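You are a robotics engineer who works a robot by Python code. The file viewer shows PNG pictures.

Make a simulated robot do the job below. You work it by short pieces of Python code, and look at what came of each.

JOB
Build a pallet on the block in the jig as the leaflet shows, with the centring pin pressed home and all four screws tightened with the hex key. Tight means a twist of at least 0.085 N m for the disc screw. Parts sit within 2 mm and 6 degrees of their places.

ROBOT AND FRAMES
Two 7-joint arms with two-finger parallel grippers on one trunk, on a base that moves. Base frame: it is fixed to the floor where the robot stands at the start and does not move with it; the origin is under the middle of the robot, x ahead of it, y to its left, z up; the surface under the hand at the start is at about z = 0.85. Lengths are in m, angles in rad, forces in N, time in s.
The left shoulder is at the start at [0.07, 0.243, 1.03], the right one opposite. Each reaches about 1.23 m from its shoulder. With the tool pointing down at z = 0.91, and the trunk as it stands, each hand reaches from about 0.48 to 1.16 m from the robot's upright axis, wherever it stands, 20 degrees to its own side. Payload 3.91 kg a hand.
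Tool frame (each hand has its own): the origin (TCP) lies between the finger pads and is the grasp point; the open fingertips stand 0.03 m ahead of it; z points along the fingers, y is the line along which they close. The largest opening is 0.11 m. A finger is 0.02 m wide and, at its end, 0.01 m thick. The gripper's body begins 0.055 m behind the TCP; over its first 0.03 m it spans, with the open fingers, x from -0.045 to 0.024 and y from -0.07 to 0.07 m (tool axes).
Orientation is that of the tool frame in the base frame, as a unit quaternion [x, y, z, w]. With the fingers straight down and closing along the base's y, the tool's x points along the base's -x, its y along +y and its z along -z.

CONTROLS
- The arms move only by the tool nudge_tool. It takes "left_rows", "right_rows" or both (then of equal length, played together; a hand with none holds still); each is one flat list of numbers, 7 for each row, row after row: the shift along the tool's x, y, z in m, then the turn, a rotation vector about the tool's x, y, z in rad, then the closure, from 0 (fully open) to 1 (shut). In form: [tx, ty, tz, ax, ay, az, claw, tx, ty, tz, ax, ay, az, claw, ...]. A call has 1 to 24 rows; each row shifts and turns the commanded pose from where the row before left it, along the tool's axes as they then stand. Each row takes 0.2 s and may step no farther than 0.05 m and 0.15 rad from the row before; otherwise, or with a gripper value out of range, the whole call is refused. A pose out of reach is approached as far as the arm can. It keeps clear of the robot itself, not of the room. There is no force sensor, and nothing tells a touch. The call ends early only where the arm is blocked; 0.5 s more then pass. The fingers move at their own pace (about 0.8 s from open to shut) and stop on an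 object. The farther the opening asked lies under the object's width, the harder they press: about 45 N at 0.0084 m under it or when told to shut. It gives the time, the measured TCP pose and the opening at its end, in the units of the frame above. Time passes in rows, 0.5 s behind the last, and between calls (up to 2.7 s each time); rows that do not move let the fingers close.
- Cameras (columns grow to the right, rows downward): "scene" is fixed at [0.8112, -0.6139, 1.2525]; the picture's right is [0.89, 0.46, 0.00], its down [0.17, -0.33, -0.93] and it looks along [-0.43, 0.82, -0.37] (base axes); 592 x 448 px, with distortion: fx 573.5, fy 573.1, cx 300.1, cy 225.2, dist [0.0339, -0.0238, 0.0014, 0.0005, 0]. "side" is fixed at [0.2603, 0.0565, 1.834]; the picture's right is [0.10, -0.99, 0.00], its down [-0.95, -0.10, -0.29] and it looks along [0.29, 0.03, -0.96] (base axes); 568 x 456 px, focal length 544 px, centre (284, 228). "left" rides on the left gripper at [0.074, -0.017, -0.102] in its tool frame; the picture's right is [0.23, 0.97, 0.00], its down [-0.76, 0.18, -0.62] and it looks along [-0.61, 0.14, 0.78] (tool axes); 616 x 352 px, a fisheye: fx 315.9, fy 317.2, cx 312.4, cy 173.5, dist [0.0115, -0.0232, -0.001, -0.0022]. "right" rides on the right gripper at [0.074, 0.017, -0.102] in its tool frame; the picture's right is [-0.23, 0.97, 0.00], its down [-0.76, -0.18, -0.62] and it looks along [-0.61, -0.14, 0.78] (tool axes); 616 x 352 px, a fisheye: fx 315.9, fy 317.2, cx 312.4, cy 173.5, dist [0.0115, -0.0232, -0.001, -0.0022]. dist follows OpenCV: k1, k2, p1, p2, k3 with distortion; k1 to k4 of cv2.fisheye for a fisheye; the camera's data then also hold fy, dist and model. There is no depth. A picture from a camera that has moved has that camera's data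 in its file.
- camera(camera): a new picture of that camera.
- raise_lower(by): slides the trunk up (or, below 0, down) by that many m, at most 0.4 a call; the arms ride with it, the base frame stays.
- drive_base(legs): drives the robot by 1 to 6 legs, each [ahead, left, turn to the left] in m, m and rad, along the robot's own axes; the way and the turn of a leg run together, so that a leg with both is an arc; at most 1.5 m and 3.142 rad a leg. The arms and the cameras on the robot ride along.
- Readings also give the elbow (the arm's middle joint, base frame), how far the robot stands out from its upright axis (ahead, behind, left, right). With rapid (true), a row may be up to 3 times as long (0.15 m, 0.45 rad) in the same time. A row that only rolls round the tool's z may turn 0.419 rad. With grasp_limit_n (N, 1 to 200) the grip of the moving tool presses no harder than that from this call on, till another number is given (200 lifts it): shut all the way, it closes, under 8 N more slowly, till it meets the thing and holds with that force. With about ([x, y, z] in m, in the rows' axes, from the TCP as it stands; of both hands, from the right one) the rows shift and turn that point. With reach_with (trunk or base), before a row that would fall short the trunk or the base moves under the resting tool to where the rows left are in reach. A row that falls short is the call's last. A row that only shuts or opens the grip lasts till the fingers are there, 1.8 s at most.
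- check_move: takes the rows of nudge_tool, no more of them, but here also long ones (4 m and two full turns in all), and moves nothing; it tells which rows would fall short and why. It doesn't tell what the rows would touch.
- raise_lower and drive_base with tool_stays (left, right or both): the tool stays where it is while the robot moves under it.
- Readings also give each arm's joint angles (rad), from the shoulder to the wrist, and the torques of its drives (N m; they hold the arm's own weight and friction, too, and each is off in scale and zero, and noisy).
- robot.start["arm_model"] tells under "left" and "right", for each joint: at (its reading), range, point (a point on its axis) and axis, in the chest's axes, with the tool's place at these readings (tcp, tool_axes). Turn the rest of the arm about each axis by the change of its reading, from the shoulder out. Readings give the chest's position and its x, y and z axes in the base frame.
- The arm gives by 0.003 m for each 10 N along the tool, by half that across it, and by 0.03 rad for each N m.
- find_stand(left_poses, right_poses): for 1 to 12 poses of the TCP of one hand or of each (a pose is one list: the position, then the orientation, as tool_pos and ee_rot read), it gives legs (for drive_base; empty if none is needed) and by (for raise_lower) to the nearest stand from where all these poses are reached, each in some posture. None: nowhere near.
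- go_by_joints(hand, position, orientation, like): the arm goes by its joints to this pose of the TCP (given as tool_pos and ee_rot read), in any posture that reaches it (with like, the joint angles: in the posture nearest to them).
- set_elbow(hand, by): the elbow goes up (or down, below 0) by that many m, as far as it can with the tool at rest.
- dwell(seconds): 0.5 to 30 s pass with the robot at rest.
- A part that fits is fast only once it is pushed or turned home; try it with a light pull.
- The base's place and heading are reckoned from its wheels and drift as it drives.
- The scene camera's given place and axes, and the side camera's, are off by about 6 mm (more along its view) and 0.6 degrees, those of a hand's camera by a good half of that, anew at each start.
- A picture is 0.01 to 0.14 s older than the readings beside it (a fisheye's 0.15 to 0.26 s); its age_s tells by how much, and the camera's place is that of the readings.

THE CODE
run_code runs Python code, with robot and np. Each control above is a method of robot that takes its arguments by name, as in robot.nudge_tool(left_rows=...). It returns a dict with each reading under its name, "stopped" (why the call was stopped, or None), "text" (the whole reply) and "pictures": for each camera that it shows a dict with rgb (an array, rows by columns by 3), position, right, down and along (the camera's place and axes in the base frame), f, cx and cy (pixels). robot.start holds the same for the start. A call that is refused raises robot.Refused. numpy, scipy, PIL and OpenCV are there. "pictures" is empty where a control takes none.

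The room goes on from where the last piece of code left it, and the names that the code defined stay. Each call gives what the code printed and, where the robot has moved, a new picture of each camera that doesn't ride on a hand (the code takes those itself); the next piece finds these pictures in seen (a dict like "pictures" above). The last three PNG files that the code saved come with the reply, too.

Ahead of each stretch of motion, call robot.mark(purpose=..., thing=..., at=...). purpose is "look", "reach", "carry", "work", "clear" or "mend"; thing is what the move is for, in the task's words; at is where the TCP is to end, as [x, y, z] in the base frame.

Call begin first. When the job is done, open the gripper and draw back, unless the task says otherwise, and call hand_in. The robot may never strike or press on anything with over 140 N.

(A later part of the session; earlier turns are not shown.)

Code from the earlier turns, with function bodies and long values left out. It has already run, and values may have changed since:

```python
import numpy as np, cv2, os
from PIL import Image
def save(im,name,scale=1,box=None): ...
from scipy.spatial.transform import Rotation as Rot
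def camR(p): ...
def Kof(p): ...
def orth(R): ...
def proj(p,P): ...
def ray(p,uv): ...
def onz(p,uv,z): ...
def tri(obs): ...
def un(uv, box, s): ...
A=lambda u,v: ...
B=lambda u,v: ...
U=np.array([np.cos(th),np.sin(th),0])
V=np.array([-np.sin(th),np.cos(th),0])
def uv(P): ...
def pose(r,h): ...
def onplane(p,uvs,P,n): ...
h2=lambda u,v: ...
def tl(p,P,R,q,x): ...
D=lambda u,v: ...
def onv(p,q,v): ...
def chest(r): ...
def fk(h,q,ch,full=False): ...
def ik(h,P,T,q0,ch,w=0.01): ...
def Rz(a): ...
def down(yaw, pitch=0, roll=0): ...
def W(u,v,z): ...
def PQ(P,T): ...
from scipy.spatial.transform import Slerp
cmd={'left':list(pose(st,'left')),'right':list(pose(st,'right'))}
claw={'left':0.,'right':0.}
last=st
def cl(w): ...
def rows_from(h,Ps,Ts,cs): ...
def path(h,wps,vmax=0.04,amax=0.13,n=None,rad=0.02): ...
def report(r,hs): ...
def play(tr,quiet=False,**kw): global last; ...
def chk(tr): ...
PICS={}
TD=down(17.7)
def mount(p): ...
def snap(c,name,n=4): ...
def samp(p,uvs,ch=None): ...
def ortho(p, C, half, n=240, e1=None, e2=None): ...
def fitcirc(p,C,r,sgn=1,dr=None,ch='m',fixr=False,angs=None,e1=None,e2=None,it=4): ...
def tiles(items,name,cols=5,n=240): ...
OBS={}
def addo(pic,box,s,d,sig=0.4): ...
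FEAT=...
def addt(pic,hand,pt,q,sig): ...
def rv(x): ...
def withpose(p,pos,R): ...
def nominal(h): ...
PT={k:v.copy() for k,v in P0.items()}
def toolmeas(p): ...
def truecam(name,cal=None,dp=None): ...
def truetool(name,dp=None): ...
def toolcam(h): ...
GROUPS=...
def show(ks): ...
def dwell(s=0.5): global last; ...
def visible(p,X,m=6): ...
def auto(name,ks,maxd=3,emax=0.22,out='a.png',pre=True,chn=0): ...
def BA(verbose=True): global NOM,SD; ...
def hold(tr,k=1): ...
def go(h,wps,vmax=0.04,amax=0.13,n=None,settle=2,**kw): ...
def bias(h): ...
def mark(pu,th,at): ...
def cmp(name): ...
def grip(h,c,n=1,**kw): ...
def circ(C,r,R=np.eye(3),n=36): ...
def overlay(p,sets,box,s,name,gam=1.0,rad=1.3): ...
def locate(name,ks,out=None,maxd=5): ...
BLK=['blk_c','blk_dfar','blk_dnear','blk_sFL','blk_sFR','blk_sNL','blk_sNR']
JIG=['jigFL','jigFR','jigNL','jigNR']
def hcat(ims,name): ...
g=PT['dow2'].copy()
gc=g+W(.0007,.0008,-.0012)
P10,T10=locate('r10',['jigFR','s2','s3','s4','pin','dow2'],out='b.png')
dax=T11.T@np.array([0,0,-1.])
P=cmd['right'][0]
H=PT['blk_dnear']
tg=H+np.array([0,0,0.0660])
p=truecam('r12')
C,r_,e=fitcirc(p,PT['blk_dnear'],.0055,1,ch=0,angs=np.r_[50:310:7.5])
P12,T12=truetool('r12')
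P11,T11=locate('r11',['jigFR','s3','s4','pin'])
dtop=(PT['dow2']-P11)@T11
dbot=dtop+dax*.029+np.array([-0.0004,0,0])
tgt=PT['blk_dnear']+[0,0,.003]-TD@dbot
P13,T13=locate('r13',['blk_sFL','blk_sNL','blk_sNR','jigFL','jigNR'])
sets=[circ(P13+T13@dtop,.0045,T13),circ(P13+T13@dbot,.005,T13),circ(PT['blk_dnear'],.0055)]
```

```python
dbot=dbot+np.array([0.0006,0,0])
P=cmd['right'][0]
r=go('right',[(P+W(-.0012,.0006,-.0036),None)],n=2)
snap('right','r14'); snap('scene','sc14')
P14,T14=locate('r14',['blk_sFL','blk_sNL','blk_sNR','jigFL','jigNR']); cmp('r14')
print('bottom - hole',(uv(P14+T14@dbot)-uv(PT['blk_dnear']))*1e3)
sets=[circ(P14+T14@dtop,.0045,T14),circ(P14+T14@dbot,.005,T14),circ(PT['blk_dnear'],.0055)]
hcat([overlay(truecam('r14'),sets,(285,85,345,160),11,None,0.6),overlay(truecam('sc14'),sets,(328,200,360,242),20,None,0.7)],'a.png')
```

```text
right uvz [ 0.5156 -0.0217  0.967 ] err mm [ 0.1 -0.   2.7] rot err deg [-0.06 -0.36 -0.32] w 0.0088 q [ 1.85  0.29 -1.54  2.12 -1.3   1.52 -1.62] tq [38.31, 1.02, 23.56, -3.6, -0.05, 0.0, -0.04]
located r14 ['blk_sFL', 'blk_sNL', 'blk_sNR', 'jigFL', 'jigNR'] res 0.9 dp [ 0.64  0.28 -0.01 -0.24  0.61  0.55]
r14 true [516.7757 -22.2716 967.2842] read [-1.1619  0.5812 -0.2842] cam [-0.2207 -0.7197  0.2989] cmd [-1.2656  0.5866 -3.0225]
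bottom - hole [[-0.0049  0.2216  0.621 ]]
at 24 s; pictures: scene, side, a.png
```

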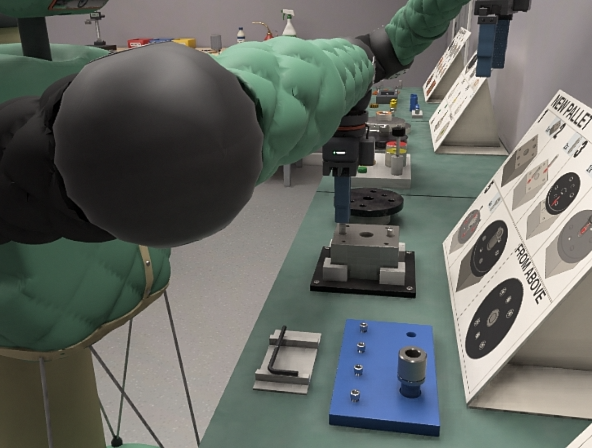

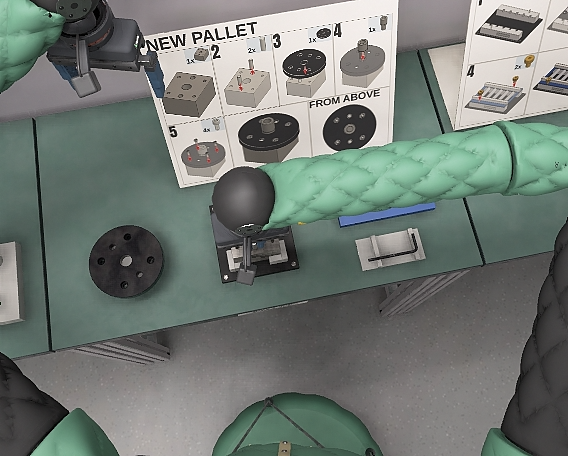

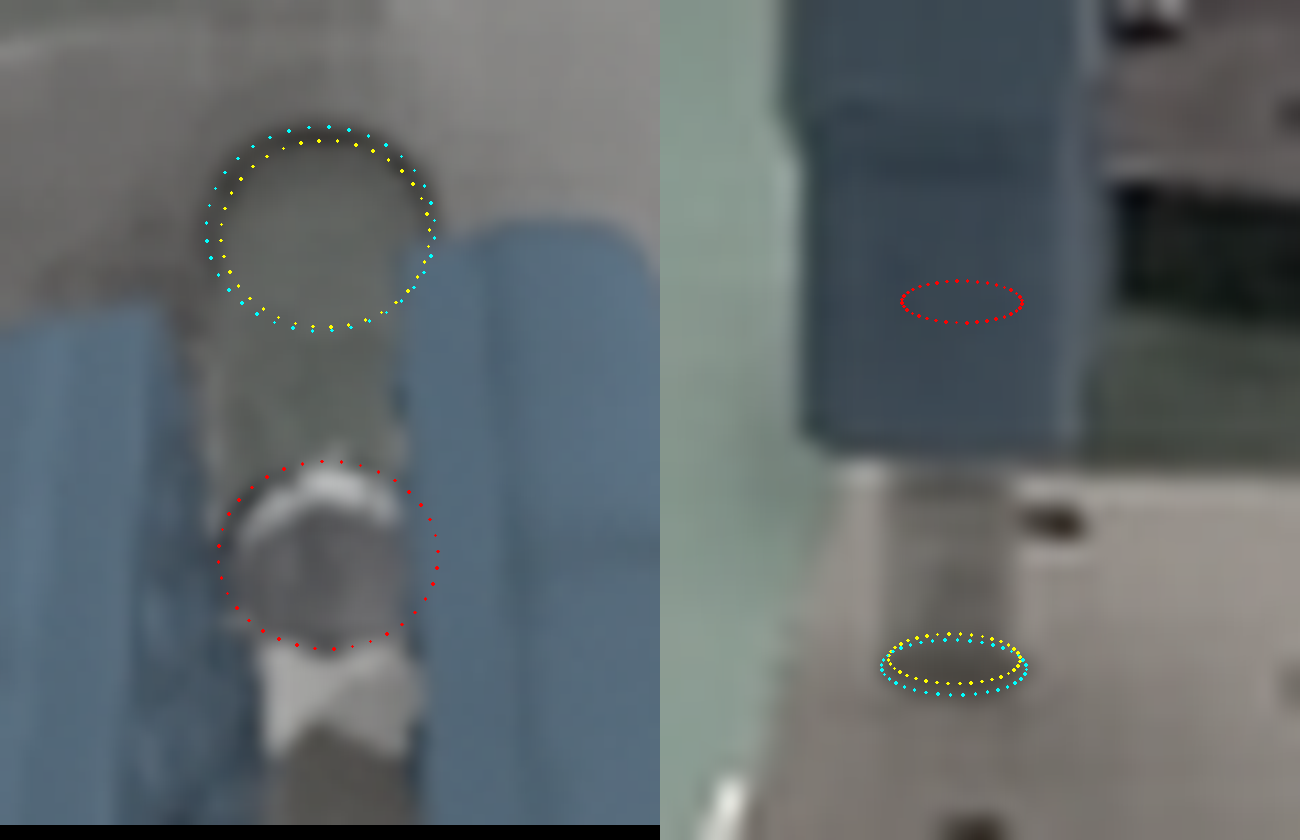

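```python
P=cmd['right'][0]; dz=0.9474-P14[2]-0.004
mark('work','second dowel',np.r_[P14[:2],0.947])
r=go('right',[(P+[0,0,dz],None)],vmax=0.006)
snap('right','r15')
P15,T15=locate('r15',['blk_sFL','blk_sNL','blk_sNR','jigFL','jigNR']); cmp('r15')
print('top above block',(P15+T15@dtop-PT['blk_dnear'])*1e3)
sets=[circ(P15+T15@dtop,.0045,T15),circ(PT['blk_dnear'],.0055)]
overlay(truecam('r15'),sets,(285,85,345,160),11,'a.png',0.6)
```

```text
right uvz [ 0.5157 -0.0218  0.9473] err mm [ 0.2 -0.1  6.9] rot err deg [ 0.07 -0.45 -0.21] w 0.0088 q [ 1.83  0.29 -1.56  2.13 -1.34  1.51 -1.61] tq [34.19, -1.05, 17.17, -1.31, 0.8, -0.16, -0.17]
located r15 ['blk_sFL', 'blk_sNL', 'blk_sNR', 'jigFL', 'jigNR'] res 1.8 dp [ 0.42 -0.53  0.2   0.04 -0.92 -0.44]
r15 true [515.8256 -22.5191 947.2468] read [-0.1469  0.703   0.0532] cam [-0.3279  0.5512 -0.4529] cmd [-0.3155  0.8341 -6.8693]
top above block [-0.6635 -0.1679  9.5843]
at 25 s; pictures: scene, side, a.png
```

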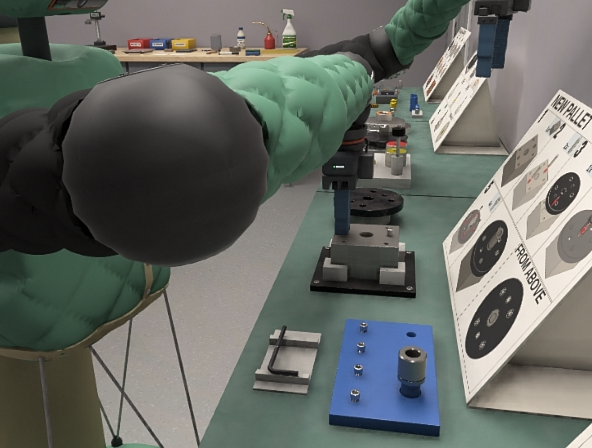

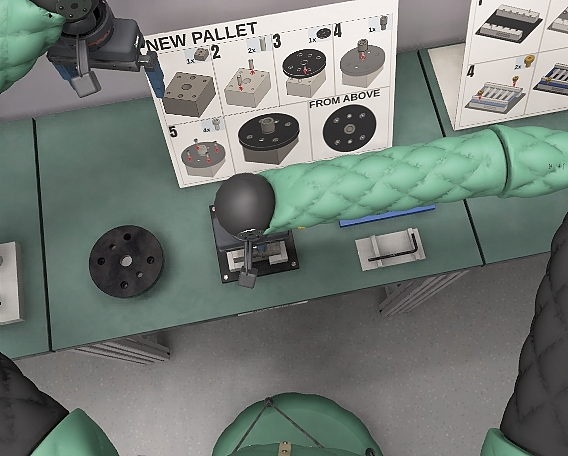

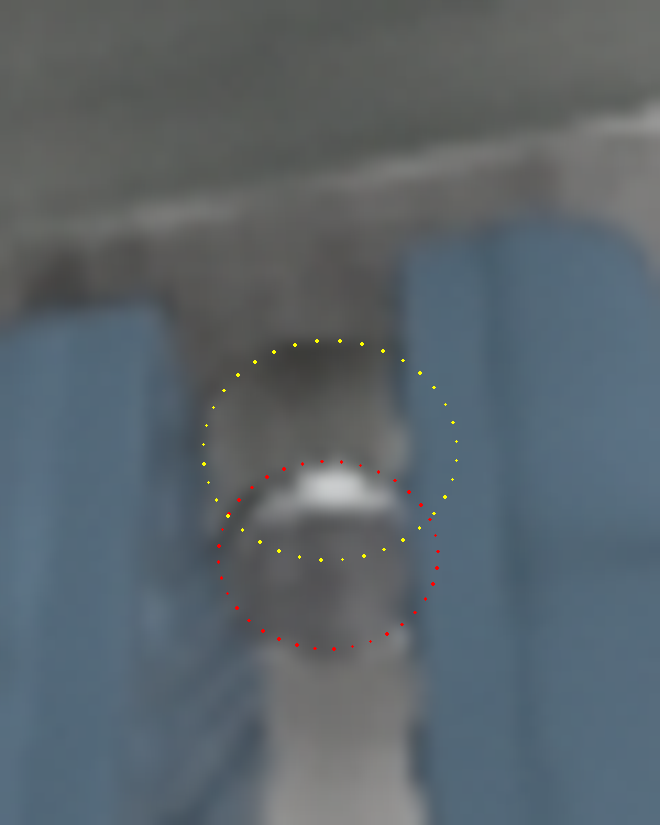

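```python
snap('side','sd15',8); snap('scene','sc15',8)
ps=truecam('sd1'); zc=0.8948
holes={'dsc_d1':B(188,335),'dsc_d2':B(322,471),'dsc_s1':B(261,284),'dsc_s2':B(379,401),'dsc_s3':B(246,524),'dsc_s4':B(131,405),'dsc_c':B(257,403)}
hs={'dsc_d1':D(645,202),'dsc_d2':D(318,262),'dsc_s1':D(713,256),'dsc_s2':D(427,307),'dsc_s3':D(260,211),'dsc_s4':D(535,163),'dsc_c':D(484,233)}
for k in holes:
    X,e=tri([(truecam('side0'),holes[k]),(truecam('scene0'),hs[k])]); PT[k]=X; print(k,uv(X)*1e3,e)
    OBS[('side0',k)]=(np.array(holes[k]),0.5); OBS[('scene0',k)]=(np.array(hs[k]),0.4)
for a in('side0','scene0'): OBS.pop((a,'disc_c'),None)
DSC=list(holes); GROUPS.append(DSC)
DC=np.mean([PT[k] for k in DSC],0); d=uv(PT['dsc_d1']-PT['dsc_d2'])[0]; print(uv(DC),np.degrees(np.arctan2(d[1],d[0])))
Z=np.array([0,0,1.])
def ea(a): a=np.radians(a); return np.cos(a)*U+np.sin(a)*V
BETA=15; WV=0.06; RDISC=0.065; TH=0.012
def cradle(C,al,out=0.,up=0.):
    """C: centre of the disc's top face"""
    e=ea(al); b=np.radians(BETA); res={}
    rad=np.sqrt(RDISC**2-(WV/2)**2)
    for h,s in(('left',1),('right',-1)):
        z=-np.cos(b)*Z-s*np.sin(b)*e; x=np.cos(b)*e-s*np.sin(b)*Z; T=np.stack([x,np.cross(z,x),z],1)
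        K=C-TH*Z+s*e*(rad+out)+up*Z
        res[h]=(K-T@np.array([-s*0.01,0,0.022]),T)
    return res
def rows_long(h,poses,c):
    return rows_from(h,[p for p,t in poses],[t for p,t in poses],[c]*len(poses))
BC=PT['blk_c']+TH*Z
seq=[cradle(DC,120,.02,.08),cradle(DC,120,.008),cradle(DC,120,-.005),cradle(DC,120,-.005,.07),cradle(BC,85,-.005,.03),cradle(BC,85,-.005)]
up=(cmd['right'][0]+.06*Z,cmd['right'][1])
r=robot.check_move(left_rows=rows_long('left',[tuple(cmd['left'])]+[s['left'] for s in seq],.45),right_rows=rows_long('right',[up]+[s['right'] for s in seq],.45)); print(r['text'])
for h in('left','right'):
    q=np.array(last[h+'_joint angles'])
    for s in seq:
        q,e1,e2=ik(h,*s[h],q,chest(last)); F=fk(h,q,chest(last),True); print(h,np.round(q,2),round(e1,4),round(e2,3),'elbow',uv(F[2][3])[0].round(2),'wrist',uv(F[2][5])[0].round(2))
```

```text
dsc_d1 [[574.5695 226.2095 895.4484]] [array([-0.1, -0.1]), array([-0.1,  0. ])]
dsc_d2 [[515.3396 186.0639 894.8338]] [array([0., 0.]), array([ 0., -0.])]
dsc_s1 [[587.9981 198.5263 894.6586]] [array([-0., -0.]), array([-0.,  0.])]
dsc_s2 [[536.5907 163.075  894.8373]] [array([-0.1, -0.2]), array([-0.2,  0. ])]
dsc_s3 [[502.1187 214.5177 894.8181]] [array([0., 0.]), array([ 0., -0.])]
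dsc_s4 [[553.0343 248.9673 895.1587]] [array([0., 0.]), array([ 0., -0.])]
dsc_c [[544.8601 205.374  895.0487]] [array([-0.1, -0.2]), array([-0.2,  0.1])]
[[0.5449 0.2061 0.895 ]] 34.12907592538046
left hand would fall short: row 2, 3, 4, 5, 6 (row 2: joint 4 at its end (1 is at the shoulder); short by 0.024 m and 0.052 rad; another posture of the arm reaches the last pose; with reach_with the robot looks for a place from which the rows are in reach)
left [ 1.94  1.75 -1.51  2.51  1.91 -1.62  0.07] 0.0088 0.039 elbow [0.25 0.74 1.01] wrist [0.49 0.33 1.17]
left [ 1.96  1.76 -1.76  2.51  1.76 -1.51  0.02] 0.0183 0.086 elbow [0.25 0.74 1.  ] wrist [0.51 0.33 1.09]
left [ 2.07  1.73 -1.86  2.51  1.75 -1.51  0.06] 0.0167 0.078 elbow [0.27 0.74 0.99] wrist [0.52 0.32 1.09]
left [ 2.21  1.7  -1.8   2.51  1.86 -1.62  0.12] 0.0078 0.035 elbow [0.28 0.73 1.  ] wrist [0.5  0.31 1.16]
left [ 2.02  1.13 -1.77  2.39  1.88 -1.32 -0.12] 0.0 0.0 elbow [0.51 0.59 1.13] wrist [0.56 0.09 1.15]
left [ 1.98  1.14 -1.8   2.4   1.82 -1.28 -0.11] 0.0 0.0 elbow [0.52 0.59 1.12] wrist [0.56 0.09 1.12]
right [ 1.85  0.06 -1.58  1.77 -1.12  1.32 -0.73] 0.0 0.0 elbow [ 0.49 -0.4   1.18] wrist [0.62 0.08 1.17]
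right [ 1.78  0.03 -1.66  1.79 -1.21  1.24 -0.7 ] 0.0 0.0 elbow [ 0.5  -0.39  1.14] wrist [0.61 0.09 1.09]
right [ 1.79  0.01 -1.66  1.79 -1.21  1.23 -0.68] 0.0 0.0 elbow [ 0.51 -0.38  1.14] wrist [0.6  0.1  1.09]
right [ 1.85  0.02 -1.58  1.77 -1.14  1.3  -0.69] 0.0 0.0 elbow [ 0.5  -0.38  1.18] wrist [0.6  0.1  1.16]
right [ 1.92  0.5  -1.68  2.13 -1.23  1.2  -0.21] 0.0 0.0 elbow [ 0.37 -0.61  1.19] wrist [ 0.54 -0.14  1.15]
right [ 1.89  0.5  -1.72  2.14 -1.28  1.17 -0.2 ] 0.0 0.0 elbow [ 0.37 -0.61  1.18] wrist [ 0.54 -0.14  1.12]
at 25 s; pictures: scene, side
```

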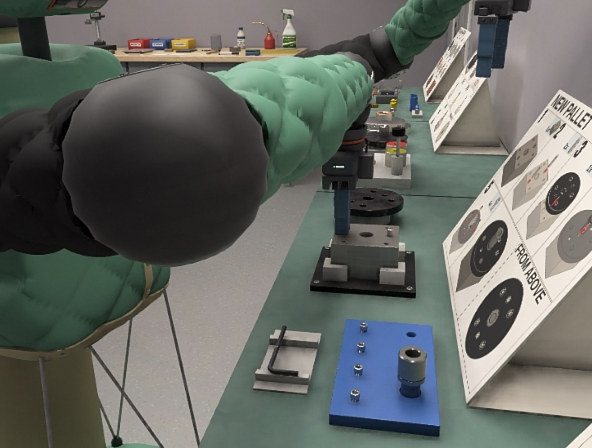

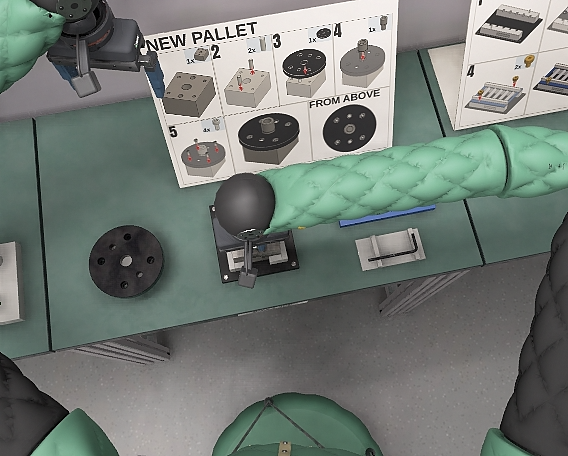

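```python
WV=0.05
for BETA in(15,12):
  for al in(110,105,100,95):
    seq=[cradle(DC,al,.012,.06),cradle(DC,al,.008),cradle(DC,al,-.005),cradle(DC,al,-.005,.07),cradle(BC,al-35,-.005,.03),cradle(BC,al-35,-.005)]
    r=robot.check_move(left_rows=rows_long('left',[tuple(cmd['left'])]+[s['left'] for s in seq],.45),right_rows=rows_long('right',[up]+[s['right'] for s in seq],.45)); print(BETA,al,r['text'])
    q=np.array(last['left_joint angles']); o=[]
    for s in seq:
        q,e1,e2=ik('left',*s['left'],q,chest(last)); o.append(round(q[3],2))
    print('   q4',o)
```

```text
15 110 left hand would fall short: row 3, 4, 5 (row 3: joint 4 at its end (1 is at the shoulder); short by 0.058 m and 0.0 rad; another posture of the arm reaches the last pose; with reach_with the robot looks for a place from which the rows are in reach)
   q4 [np.float64(2.51), np.float64(2.51), np.float64(2.51), np.float64(2.5), np.float64(2.35), np.float64(2.36)]
15 105 every row is in reach
   q4 [np.float64(2.49), np.float64(2.51), np.float64(2.51), np.float64(2.48), np.float64(2.32), np.float64(2.34)]
15 100 every row is in reach
   q4 [np.float64(2.46), np.float64(2.49), np.float64(2.49), np.float64(2.46), np.float64(2.3), np.float64(2.32)]
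15 95 every row is in reach
   q4 [np.float64(2.44), np.float64(2.47), np.float64(2.47), np.float64(2.44), np.float64(2.28), np.float64(2.29)]
12 110 left hand would fall short: row 3, 4, 5 (row 3: joint 4 at its end (1 is at the shoulder); short by 0.05 m and 0.0 rad; another posture of the arm reaches the last pose; with reach_with the robot looks for a place from which the rows are in reach)
   q4 [np.float64(2.51), np.float64(2.51), np.float64(2.51), np.float64(2.5), np.float64(2.34), np.float64(2.36)]
12 105 every row is in reach
   q4 [np.float64(2.49), np.float64(2.51), np.float64(2.51), np.float64(2.48), np.float64(2.32), np.float64(2.34)]
12 100 every row is in reach
   q4 [np.float64(2.46), np.float64(2.49), np.float64(2.5), np.float64(2.46), np.float64(2.3), np.float64(2.32)]
12 95 every row is in reach
   q4 [np.float64(2.44), np.float64(2.47), np.float64(2.48), np.float64(2.44), np.float64(2.28), np.float64(2.3)]
at 25 s; pictures: scene, side
```

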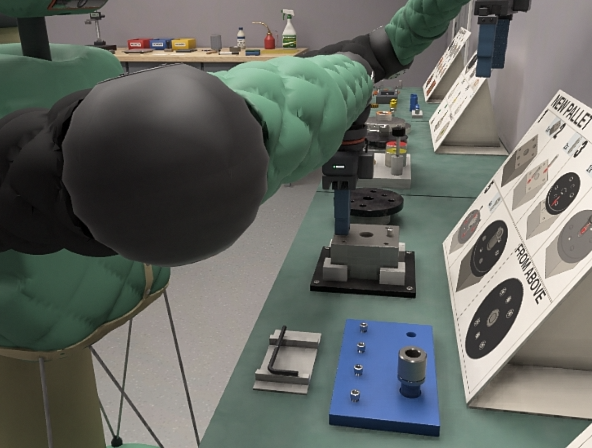

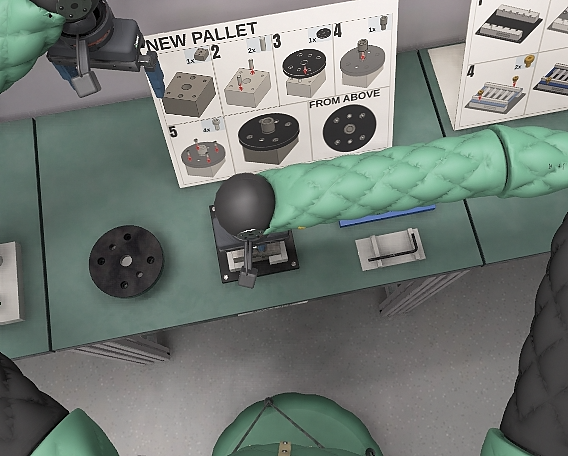

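```python
BETA=15; WV=0.065; AL0=95
def both(wl,wr,settle=2,vmax=0.04,amax=0.13,n=None,**kw):
    N=n or max(len(path('left',wl,vmax,amax)[0]),len(path('right',wr,vmax,amax)[0]))
    tr={'left':path('left',wl,vmax,amax,N),'right':path('right',wr,vmax,amax,N)}
    return play(hold(tr,settle) if settle else tr,**kw)
P=cmd['right'][0]
mark('clear','second dowel',P+0.035*Z)
r=play({'right':(np.array([P+.003*Z,P+.005*Z]),np.array([TD]*2),np.array([cl(.026)]*2))},quiet=True)
pre=cradle(DC,AL0,.012,.05)
mark('reach','disc',cradle(DC,AL0,.008)['right'][0])
P=cmd['right'][0]
mid=Slerp([0,1],Rot.from_matrix([TD,pre['right'][1]]))(0.12).as_matrix()
r=both([(pre['left'][0],pre['left'][1],cl(WV))],[(P+.03*Z,TD,None),(P+.06*Z+.025*V,mid,cl(.035)),(pre['right'][0],pre['right'][1],cl(WV))],grasp_limit_n=200)
snap('right','r16'); snap('left','l16'); snap('scene','sc16'); snap('side','sd16')
save(np.clip(PICS['r16']['rgb'],0,255),'a.png',2); save(np.clip(PICS['l16']['rgb'],0,255),'b.png',2)
print(r['text'])
```

```text
left uvz [0.5369 0.2878 0.9527] err mm [-0.7 -1.6  1.1] rot err deg [ 0.12 -0.23  0.37] w 0.0651 q [ 1.73  1.73 -1.41  2.46  1.9  -1.55 -0.41] tq [7.85, -7.61, 16.68, -2.6, -0.41, -0.14, 0.49]
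right uvz [0.5533 0.1233 0.9548] err mm [1.1 0.5 3.2] rot err deg [-0.23 -0.11  0.24] w 0.0649 q [ 1.93  0.09 -1.66  1.93 -1.21  1.14 -0.18] tq [38.75, 3.97, 24.66, -4.14, 0.0, -0.12, -0.06]
t: 30.1
left_tool_pos: [0.424, 0.4374, 0.9527]
left_ee_rot: [0.547, 0.827, -0.07, 0.11]
left_width: 0.0651
left_joint angles: [1.73, 1.733, -1.412, 2.463, 1.897, -1.546, -0.408]
left_joint torques: [7.85, -7.61, 16.68, -2.6, -0.41, -0.14, 0.49]
left_elbow: [0.0188, 0.7824, 1.0229]
right_tool_pos: [0.4896, 0.2857, 0.9548]
right_ee_rot: [0.548, 0.827, 0.071, -0.107]
right_width: 0.0649
right_joint angles: [1.932, 0.091, -1.658, 1.934, -1.21, 1.14, -0.185]
right_joint torques: [38.75, 3.97, 24.66, -4.14, 0.0, -0.12, -0.06]
right_elbow: [0.5776, -0.255, 1.2168]
left joints allow a turn about the tool's z of: [2.443, -3.316]
right joints allow a turn about the tool's z of: [4.014, -2.793]
trunk travel left (down, up): [-0.475, 0.465]
robot x, y, heading: [0.0047, 0.0004, -0.0]
stands out: [0.672, 0.27, 0.872, 0.326]
chest position: [0.0061, 0.0059, 1.0277]
chest axes: [[1.0, 0.0, -0.0065], [-0.0001, 1.0, -0.005], [0.0065, 0.005, 1.0]]
at 30 s; pictures: scene, side, a.png, b.png
```

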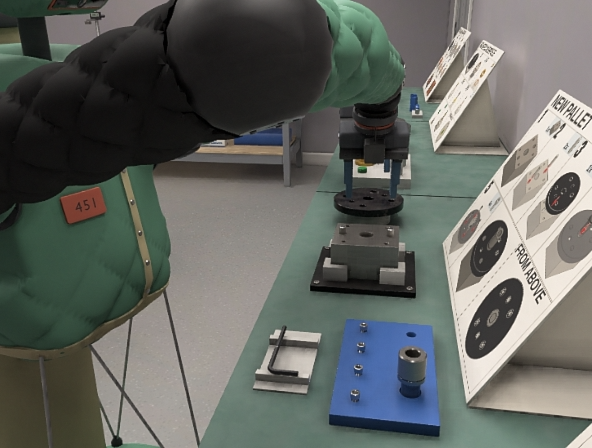

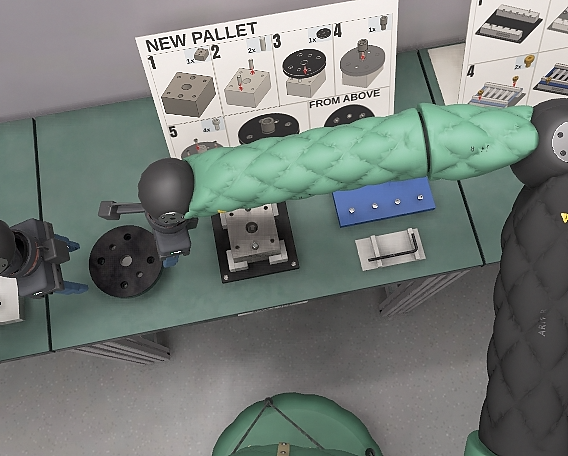

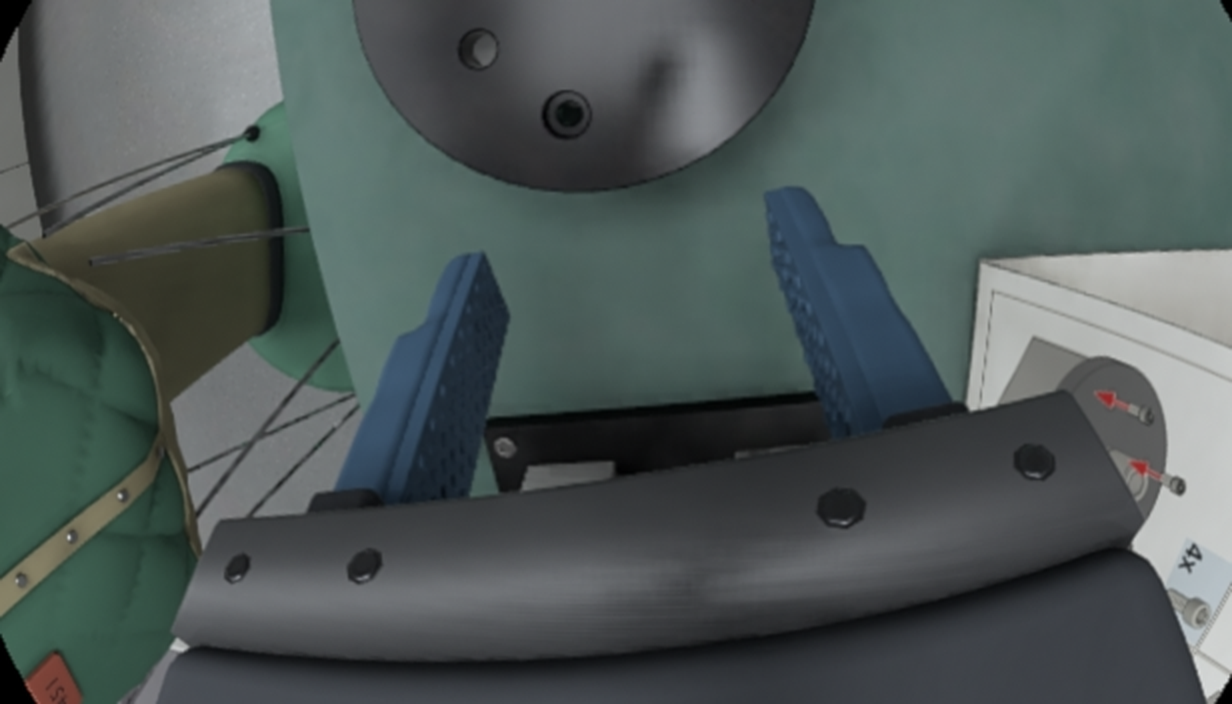

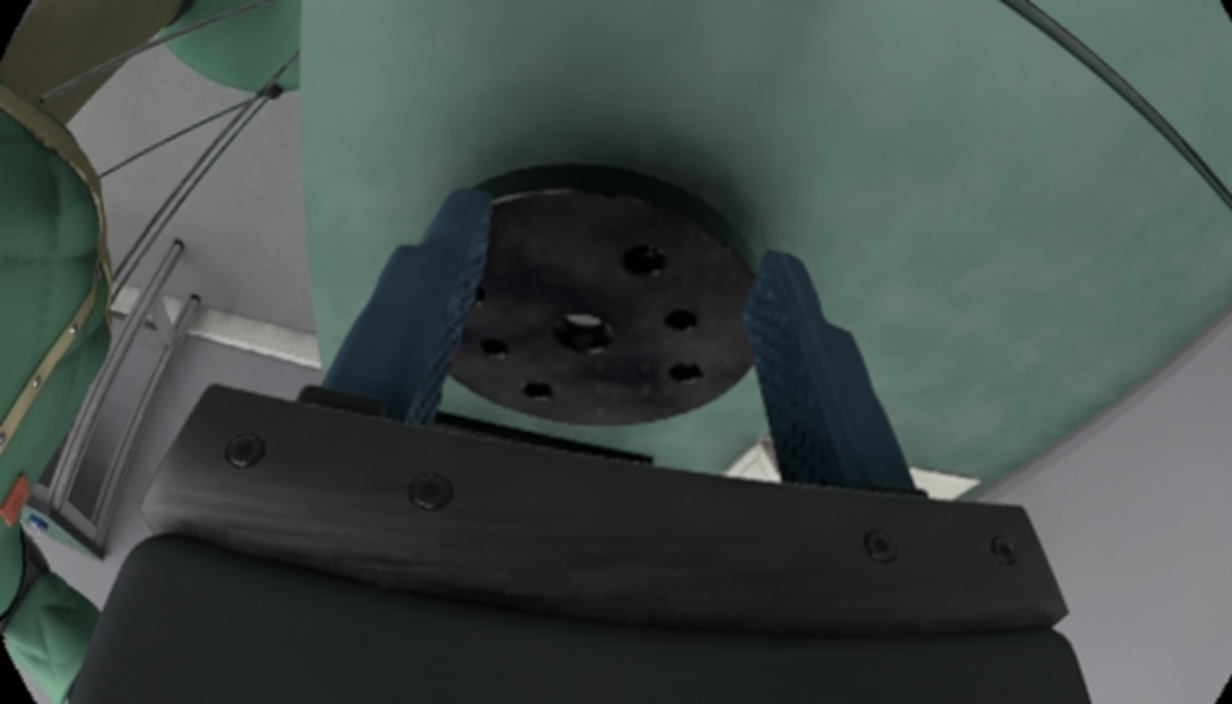

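```python
FEAT.update({'dsc_d1':(.0055,1),'dsc_d2':(.0055,1),'dsc_c':(.0107,1)}); FEAT.update({'dsc_s%d'%i:(.0065,1) for i in(1,2,3,4)})
i1=auto('r16',['dsc_d2','dsc_s2','jigNL'],out=None,maxd=5,emax=.3); i2=auto('l16',['dsc_d1','dsc_d2','dsc_c','dsc_s1','dsc_s2','dsc_s4'],out=None,maxd=6,emax=.5)
tiles(i1+i2,'a.png',5,240)
for nm,angs in(('r16',np.r_[200:345:4.]),('l16',np.r_[225:320:4.])):
    C,r_,e=fitcirc(truecam(nm),DC,.065,1 if nm=='r16' else 1,dr=.005,ch=1,angs=angs,fixr=(nm=='l16')); print(nm,uv(C)*1e3,r_,e)
hcat([Image.fromarray((255*(ortho(truecam(n),DC,.08,600)/255)**.6).astype(np.uint8)) for n in('r16','l16')],'b.png')
```

```text
r16 [[545.7139 207.1922 894.9719]] 0.06545286145369564 0.0805797856040344
l16 [[543.3567 210.1549 894.9719]] 0.0649999830428524 0.2274016570555772
at 30 s; pictures: a.png, b.png
```

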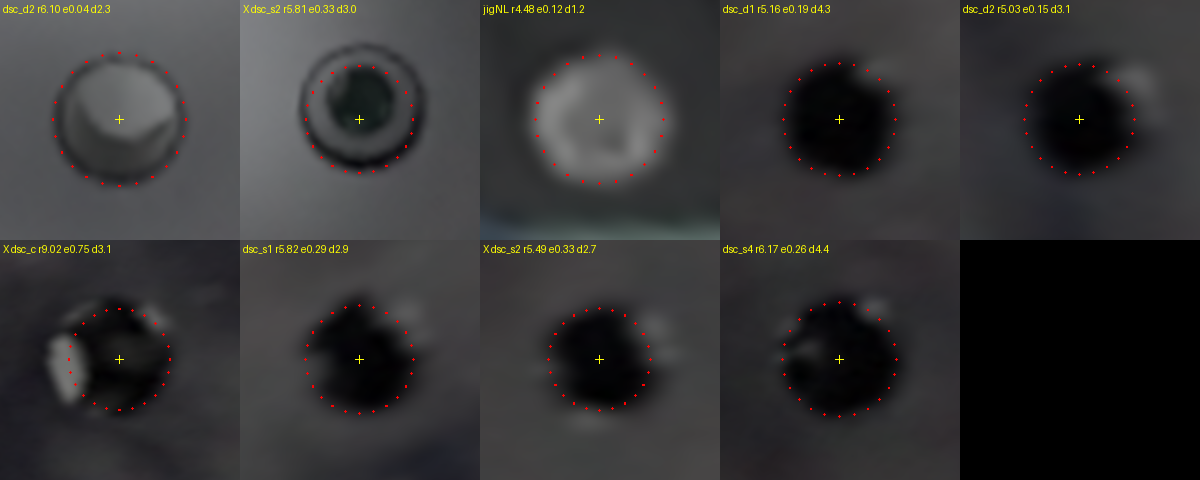

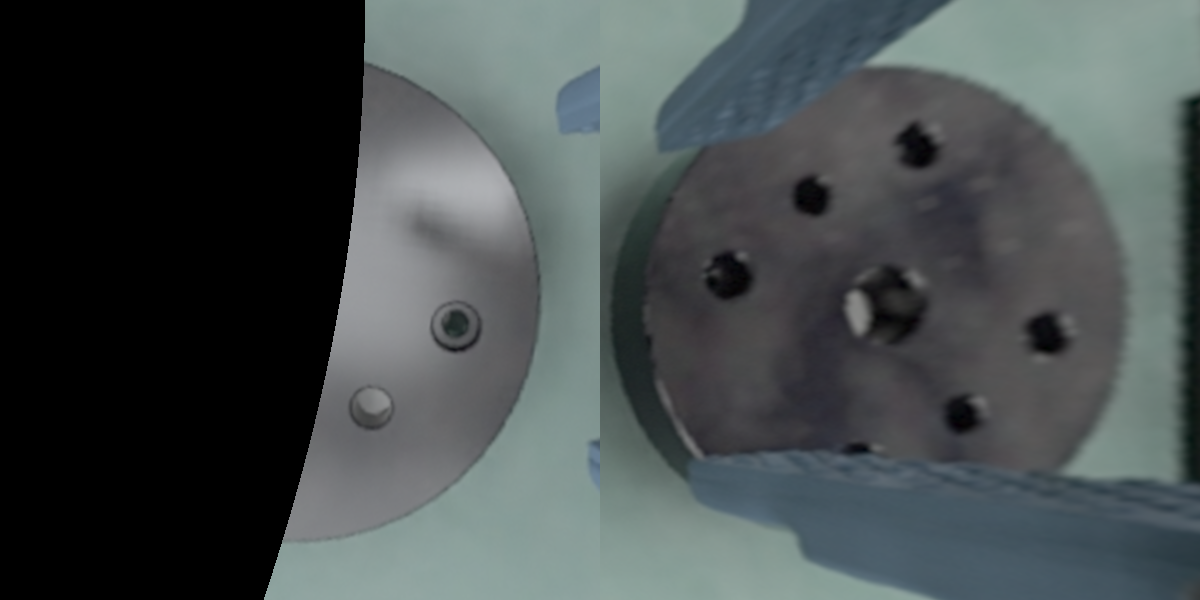

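```python
FEAT.update({'dsc_d1':(.006,1),'dsc_d2':(.006,1),'dsc_c':(.011,1)}); FEAT.update({'dsc_s%d'%i:(.007,1) for i in(1,2,3,4)})
def unortho(x,y,C,half,n): return C+(x-(n-1)/2)/n*2*half*(-V)+(y-(n-1)/2)/n*2*half*(-U)
pl_=truecam('l16'); pr_=truecam('r16')
for k,q in dict(dsc_s4=(129,275),dsc_d1=(213,195),dsc_s1=(319,145),dsc_s2=(450,333),dsc_d2=(365,413),dsc_c=(288,305)).items():
    OBS[('l16',k)]=(proj(pl_,unortho(*q,DC,.08,600))[0],0.4)
it=[]
for k,q in dict(dsc_d2=(371.5,407),dsc_s2=(456,326)).items():
    C,r_,e=fitcirc(pr_,unortho(*q,DC,.08,600),*FEAT[k],dr=.001,ch='m'); OBS[('r16',k)]=(proj(pr_,C)[0],0.15); it.append((pr_,C,.012,[r_],'%s %.2f'%(k,r_*1e3)))
addt('r16','right',(0.0095,.0325+.0007,0.0297),h2(765,192),0.9)
addt('r16','right',(0.0095,-.0325-.0007,0.0297),h2(484,252),0.9)
addt('l16','left',(0.0095,-.0325-.0007,0.0297),h2(491,193),0.9)
addt('l16','left',(0.0095,.0325+.0007,0.0297),h2(767,251),0.9)
addt('l16','left',(-0.0095,.0325+.0007,0.0297),h2(743,316),1.2)
addt('r16','right',(-0.0095,-.0325-.0007,0.0297),h2(511,316),1.2)
for k in list(OBS):
    if k[0] in('r11','r15'): OBS.pop(k)
BA(); show(DSC+['blk_c']); cmp('r16'); cmp('l16')
DC=np.mean([PT[k] for k in DSC],0)
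C,r_,e=fitcirc(truecam('r16'),DC,.065,1,dr=.004,ch=1,angs=np.r_[200:345:4.]); print(uv(DC)*1e3,uv(C)*1e3,r_,e)
tiles(it,'a.png',2,300)
```

```text
rms 0.50 n 567 outliers []
scene [ -2.5   1.4  -3.3  -8.6  10.1 -13.6] +- [0.8 1.1 0.9 1.1 1.6 0.9]
side [-0.7 -1.4 -1.   4.5  4.4 -1.6] +- [3.4 3.1 1.7 3.  3.6 1.4]
left [ 0.9 -0.2 -0.4 -2.8 -0.5 -0.1] +- [0.6 0.7 0.7 4.  3.9 2.9]
right [-0.3 -1.3  1.9  3.4  1.   3. ] +- [0.3 0.3 0.3 1.4 1.8 1.2]
r5 [-0.69 -0.52 -0.3  -1.48  0.12 -0.36]
r6 [ 0.76  0.37  0.35  0.   -0.56  0.32]
r10 [ 0.12  0.42 -0.01 -0.45 -0.42  0.24]
r12 [-0.47 -0.82 -0.46 -0.84  0.46  0.31]
r13 [-0.06  1.    0.54  1.77  0.05 -0.31]
r14 [ 0.36  0.01 -0.15 -0.52  0.11  0.69]
r16 [-0.3  -0.37  0.12 -0.43  0.31  0.25]
l16 [ 0.36  0.09  0.17  0.07 -0.38  0.33]
dsc_d1 [574.18 227.6  893.54] +- [0.47 0.5  0.49]
dsc_d2 [515.33 186.7  893.54] +- [0.35 0.37 0.49]
dsc_s1 [587.68 199.15 893.54] +- [0.51 0.56 0.49]
dsc_s2 [537.14 164.07 893.54] +- [0.32 0.35 0.49]
dsc_s3 [501.78 215.29 893.54] +- [0.71 0.89 0.49]
dsc_s4 [552.54 250.23 893.54] +- [0.42 0.47 0.49]
dsc_c [544.57 207.19 893.53] +- [0.44 0.54 0.49]
blk_c [552.21 -23.27 914.68] +- [0.23 0.21 0.34]
r16 true [552.7855 123.1459 955.074 ] read [ 0.4998  0.1749 -0.274 ] cam [0.2919 0.3481 0.0408] cmd [-0.5653 -0.3678 -3.4399]
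l16 true [537.3455 287.7805 952.9314] read [-0.433   0.0036 -0.2314] cam [-0.3025  0.0403 -0.1153] cmd [ 0.2945  1.6509 -1.2973]
[[544.7456 207.1762 893.5373]] [[544.9841 207.1111 893.5373]] 0.0659427019852231 0.10858708129575435
at 30 s; pictures: a.png
```

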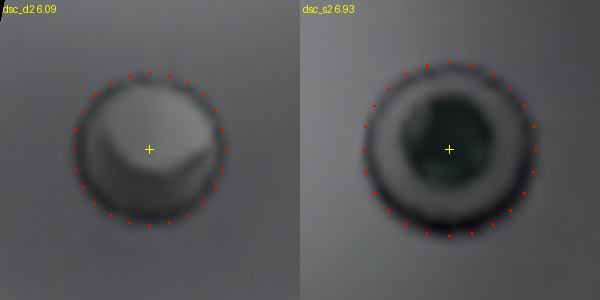

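```python
RDISC=0.0655
def Jac(h,r):
    P,T,pts,axs=fk(h,np.array(r[h+'_joint angles']),chest(r),True)
    return np.vstack([np.cross(axs,P-pts).T,axs.T])
def force(h,r0,r1):
    """force of the tool on its surroundings from the change of the drive torques (u,v,z)"""
    J=Jac(h,r1); dt=np.array(r1[h+'_joint torques'])-np.array(r0[h+'_joint torques'])
    return uv(np.linalg.lstsq(J[:3,:4].T,dt[:4],rcond=None)[0])[0].round(1)
BZ={'left':-0.0013*Z,'right':-0.003*Z}
def cw(C,al,out,up=0.,off=BZ):
    s=cradle(C,al,out,up); return {h:(s[h][0]+off[h],s[h][1],None) for h in s}
a=cw(DC,AL0,.008,.02); b=cw(DC,AL0,.005,0)
r=both([a['left'],b['left']],[a['right'],b['right']],vmax=0.02); rfree=r
snap('right','r17'); snap('left','l17')
c=cw(DC,AL0,-.005,0)
mark('reach','disc',cradle(DC,AL0)['right'][0])
r=both([c['left']],[c['right']],n=4)
for h in('left','right'): print(h,force(h,rfree,r), 'radial pos vs nominal contact',(pose(r,h)[0]-cradle(DC,AL0)[h][0])@ea(AL0)*1e3)
snap('right','r18'); snap('left','l18')
hcat([overlay(truecam(n),[circ(DC,RDISC,n=72)],(150,0,470,260),2,None,0.7) for n in('r17','l17')],'a.png')
hcat([overlay(truecam(n),[circ(DC,RDISC,n=72)],(150,0,470,260),2,None,0.7) for n in('r18','l18')],'b.png')
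```

```text
left uvz [0.5368 0.283  0.9001] err mm [-1.2 -1.1  1.2] rot err deg [ 0.12 -0.23  0.37] w 0.0651 q [ 1.65  1.75 -1.48  2.49  1.79 -1.44 -0.42] tq [7.53, -4.09, 16.9, -1.57, -0.38, -0.18, 0.54]
right uvz [0.5516 0.131  0.9006] err mm [0.2 0.7 3.4] rot err deg [-0.23 -0.11  0.24] w 0.0649 q [ 1.88  0.06 -1.72  1.94 -1.29  1.09 -0.15] tq [39.45, 3.37, 24.58, -3.57, -0.06, -0.14, -0.06]
left uvz [0.5374 0.2782 0.9007] err mm [-1.5  4.   1.8] rot err deg [0.69 0.22 0.41] w 0.066 q [ 1.64  1.73 -1.47  2.49  1.79 -1.45 -0.4 ] tq [9.07, -16.03, 17.71, 2.5, 1.11, 4.2, 0.42]
right uvz [0.5524 0.1345 0.8991] err mm [ 1.8 -5.7  1.9] rot err deg [-1.09 -0.35  0.16] w 0.0654 q [ 1.89  0.05 -1.72  1.94 -1.28  1.1  -0.15] tq [38.11, -4.14, 35.15, -3.81, 0.76, -3.45, -0.09]
left [  7.7 -30.   -1.2] radial pos vs nominal contact -0.8526412968678944
right [-1.7 18.9  6.1] radial pos vs nominal contact -0.8438888115440795
at 33 s; pictures: scene, side, a.png, b.png
```

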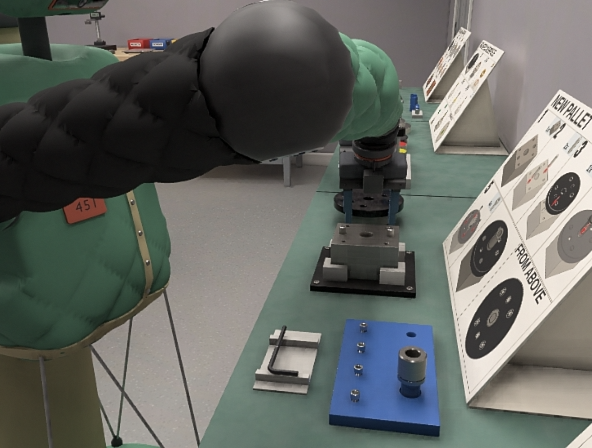

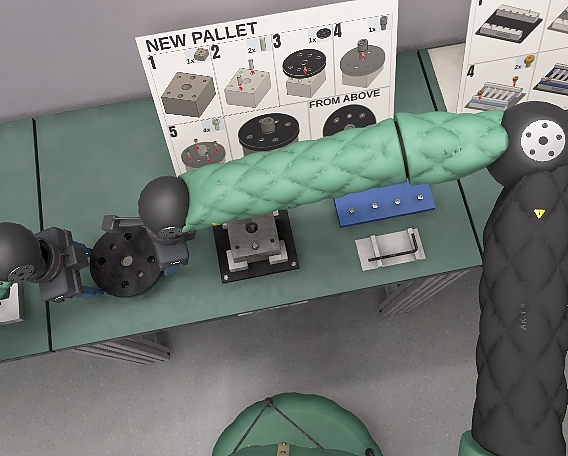

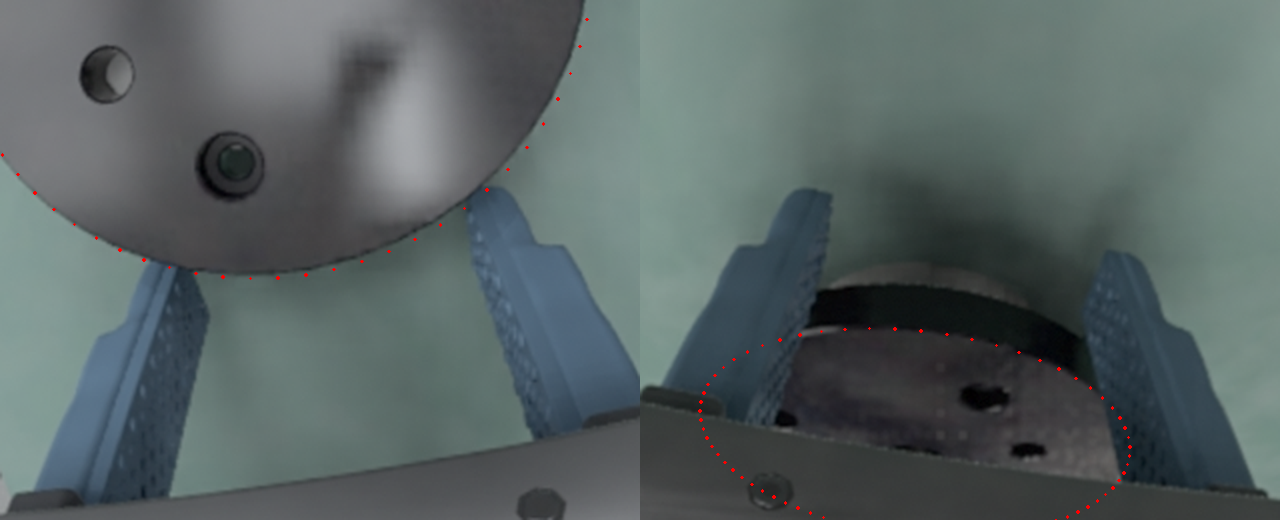

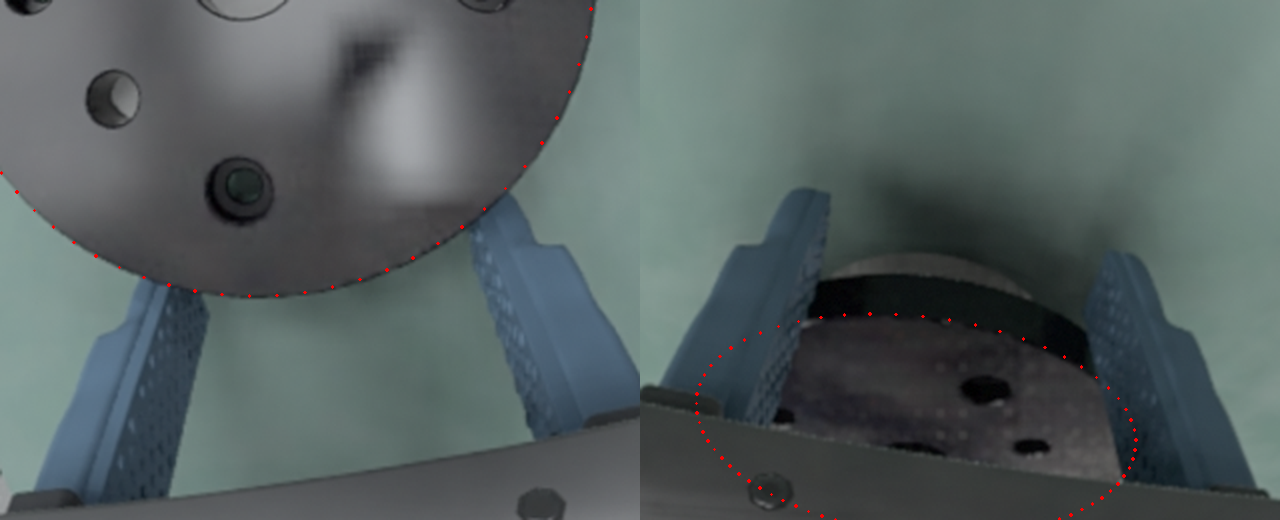

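```python
cmd['obj']=[DC.copy(),np.eye(3)]; claw['obj']=0.
REL={h:(cmd[h][0]-DC,cmd[h][1].copy()) for h in('left','right')}
def carry(wps,vmax=0.02,amax=0.06,n=None,settle=2):
    P,T,_=path('obj',wps,vmax,amax,n)
    tr={h:(P+T@REL[h][0],T@REL[h][1],np.full(len(P),claw[h])) for h in REL}
    r=play(hold(tr,settle) if settle else tr)
    cmd['obj']=[P[-1],T[-1]]; return r
BC=PT['blk_c']+TH*Z
mark('carry','disc',cradle(BC,AL0-35.6)['right'][0])
r=carry([(DC+0.035*Z,None)],vmax=0.012)
snap('right','r19'); snap('left','l19'); snap('scene','sc19')
Pl=(pose(r,'left')[0]+pose(r,'right')[0])/2-(PICS['l18']['tool'][0]+PICS['r18']['tool'][0])/2; print(uv(Pl)*1e3)
hcat([overlay(truecam(n),[circ(DC+Pl,RDISC,n=72)],(150,0,470,260),2,None,0.7) for n in('r19','l19')],'b.png')
overlay(truecam('sc19'),[circ(DC+Pl,RDISC,n=72)],(310,140,430,260),8,'a.png',0.7)
```

```text
left uvz [0.5395 0.2786 0.9353] err mm [0.6 4.4 1.4] rot err deg [0.94 0.21 0.58] w 0.0659 q [ 1.67  1.72 -1.4   2.48  1.86 -1.52 -0.38] tq [9.07, -16.7, 17.32, 1.7, 1.25, 4.3, 0.28]
right uvz [0.5536 0.1344 0.9341] err mm [ 3.  -5.8  1.9] rot err deg [-1.17 -0.32  0.42] w 0.0655 q [ 1.92  0.06 -1.68  1.92 -1.23  1.13 -0.17] tq [39.36, -3.39, 35.49, -4.74, 0.39, -3.69, 0.16]
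[[ 1.6114  0.1155 34.8   ]]
at 35 s; pictures: scene, side, b.png, a.png
```

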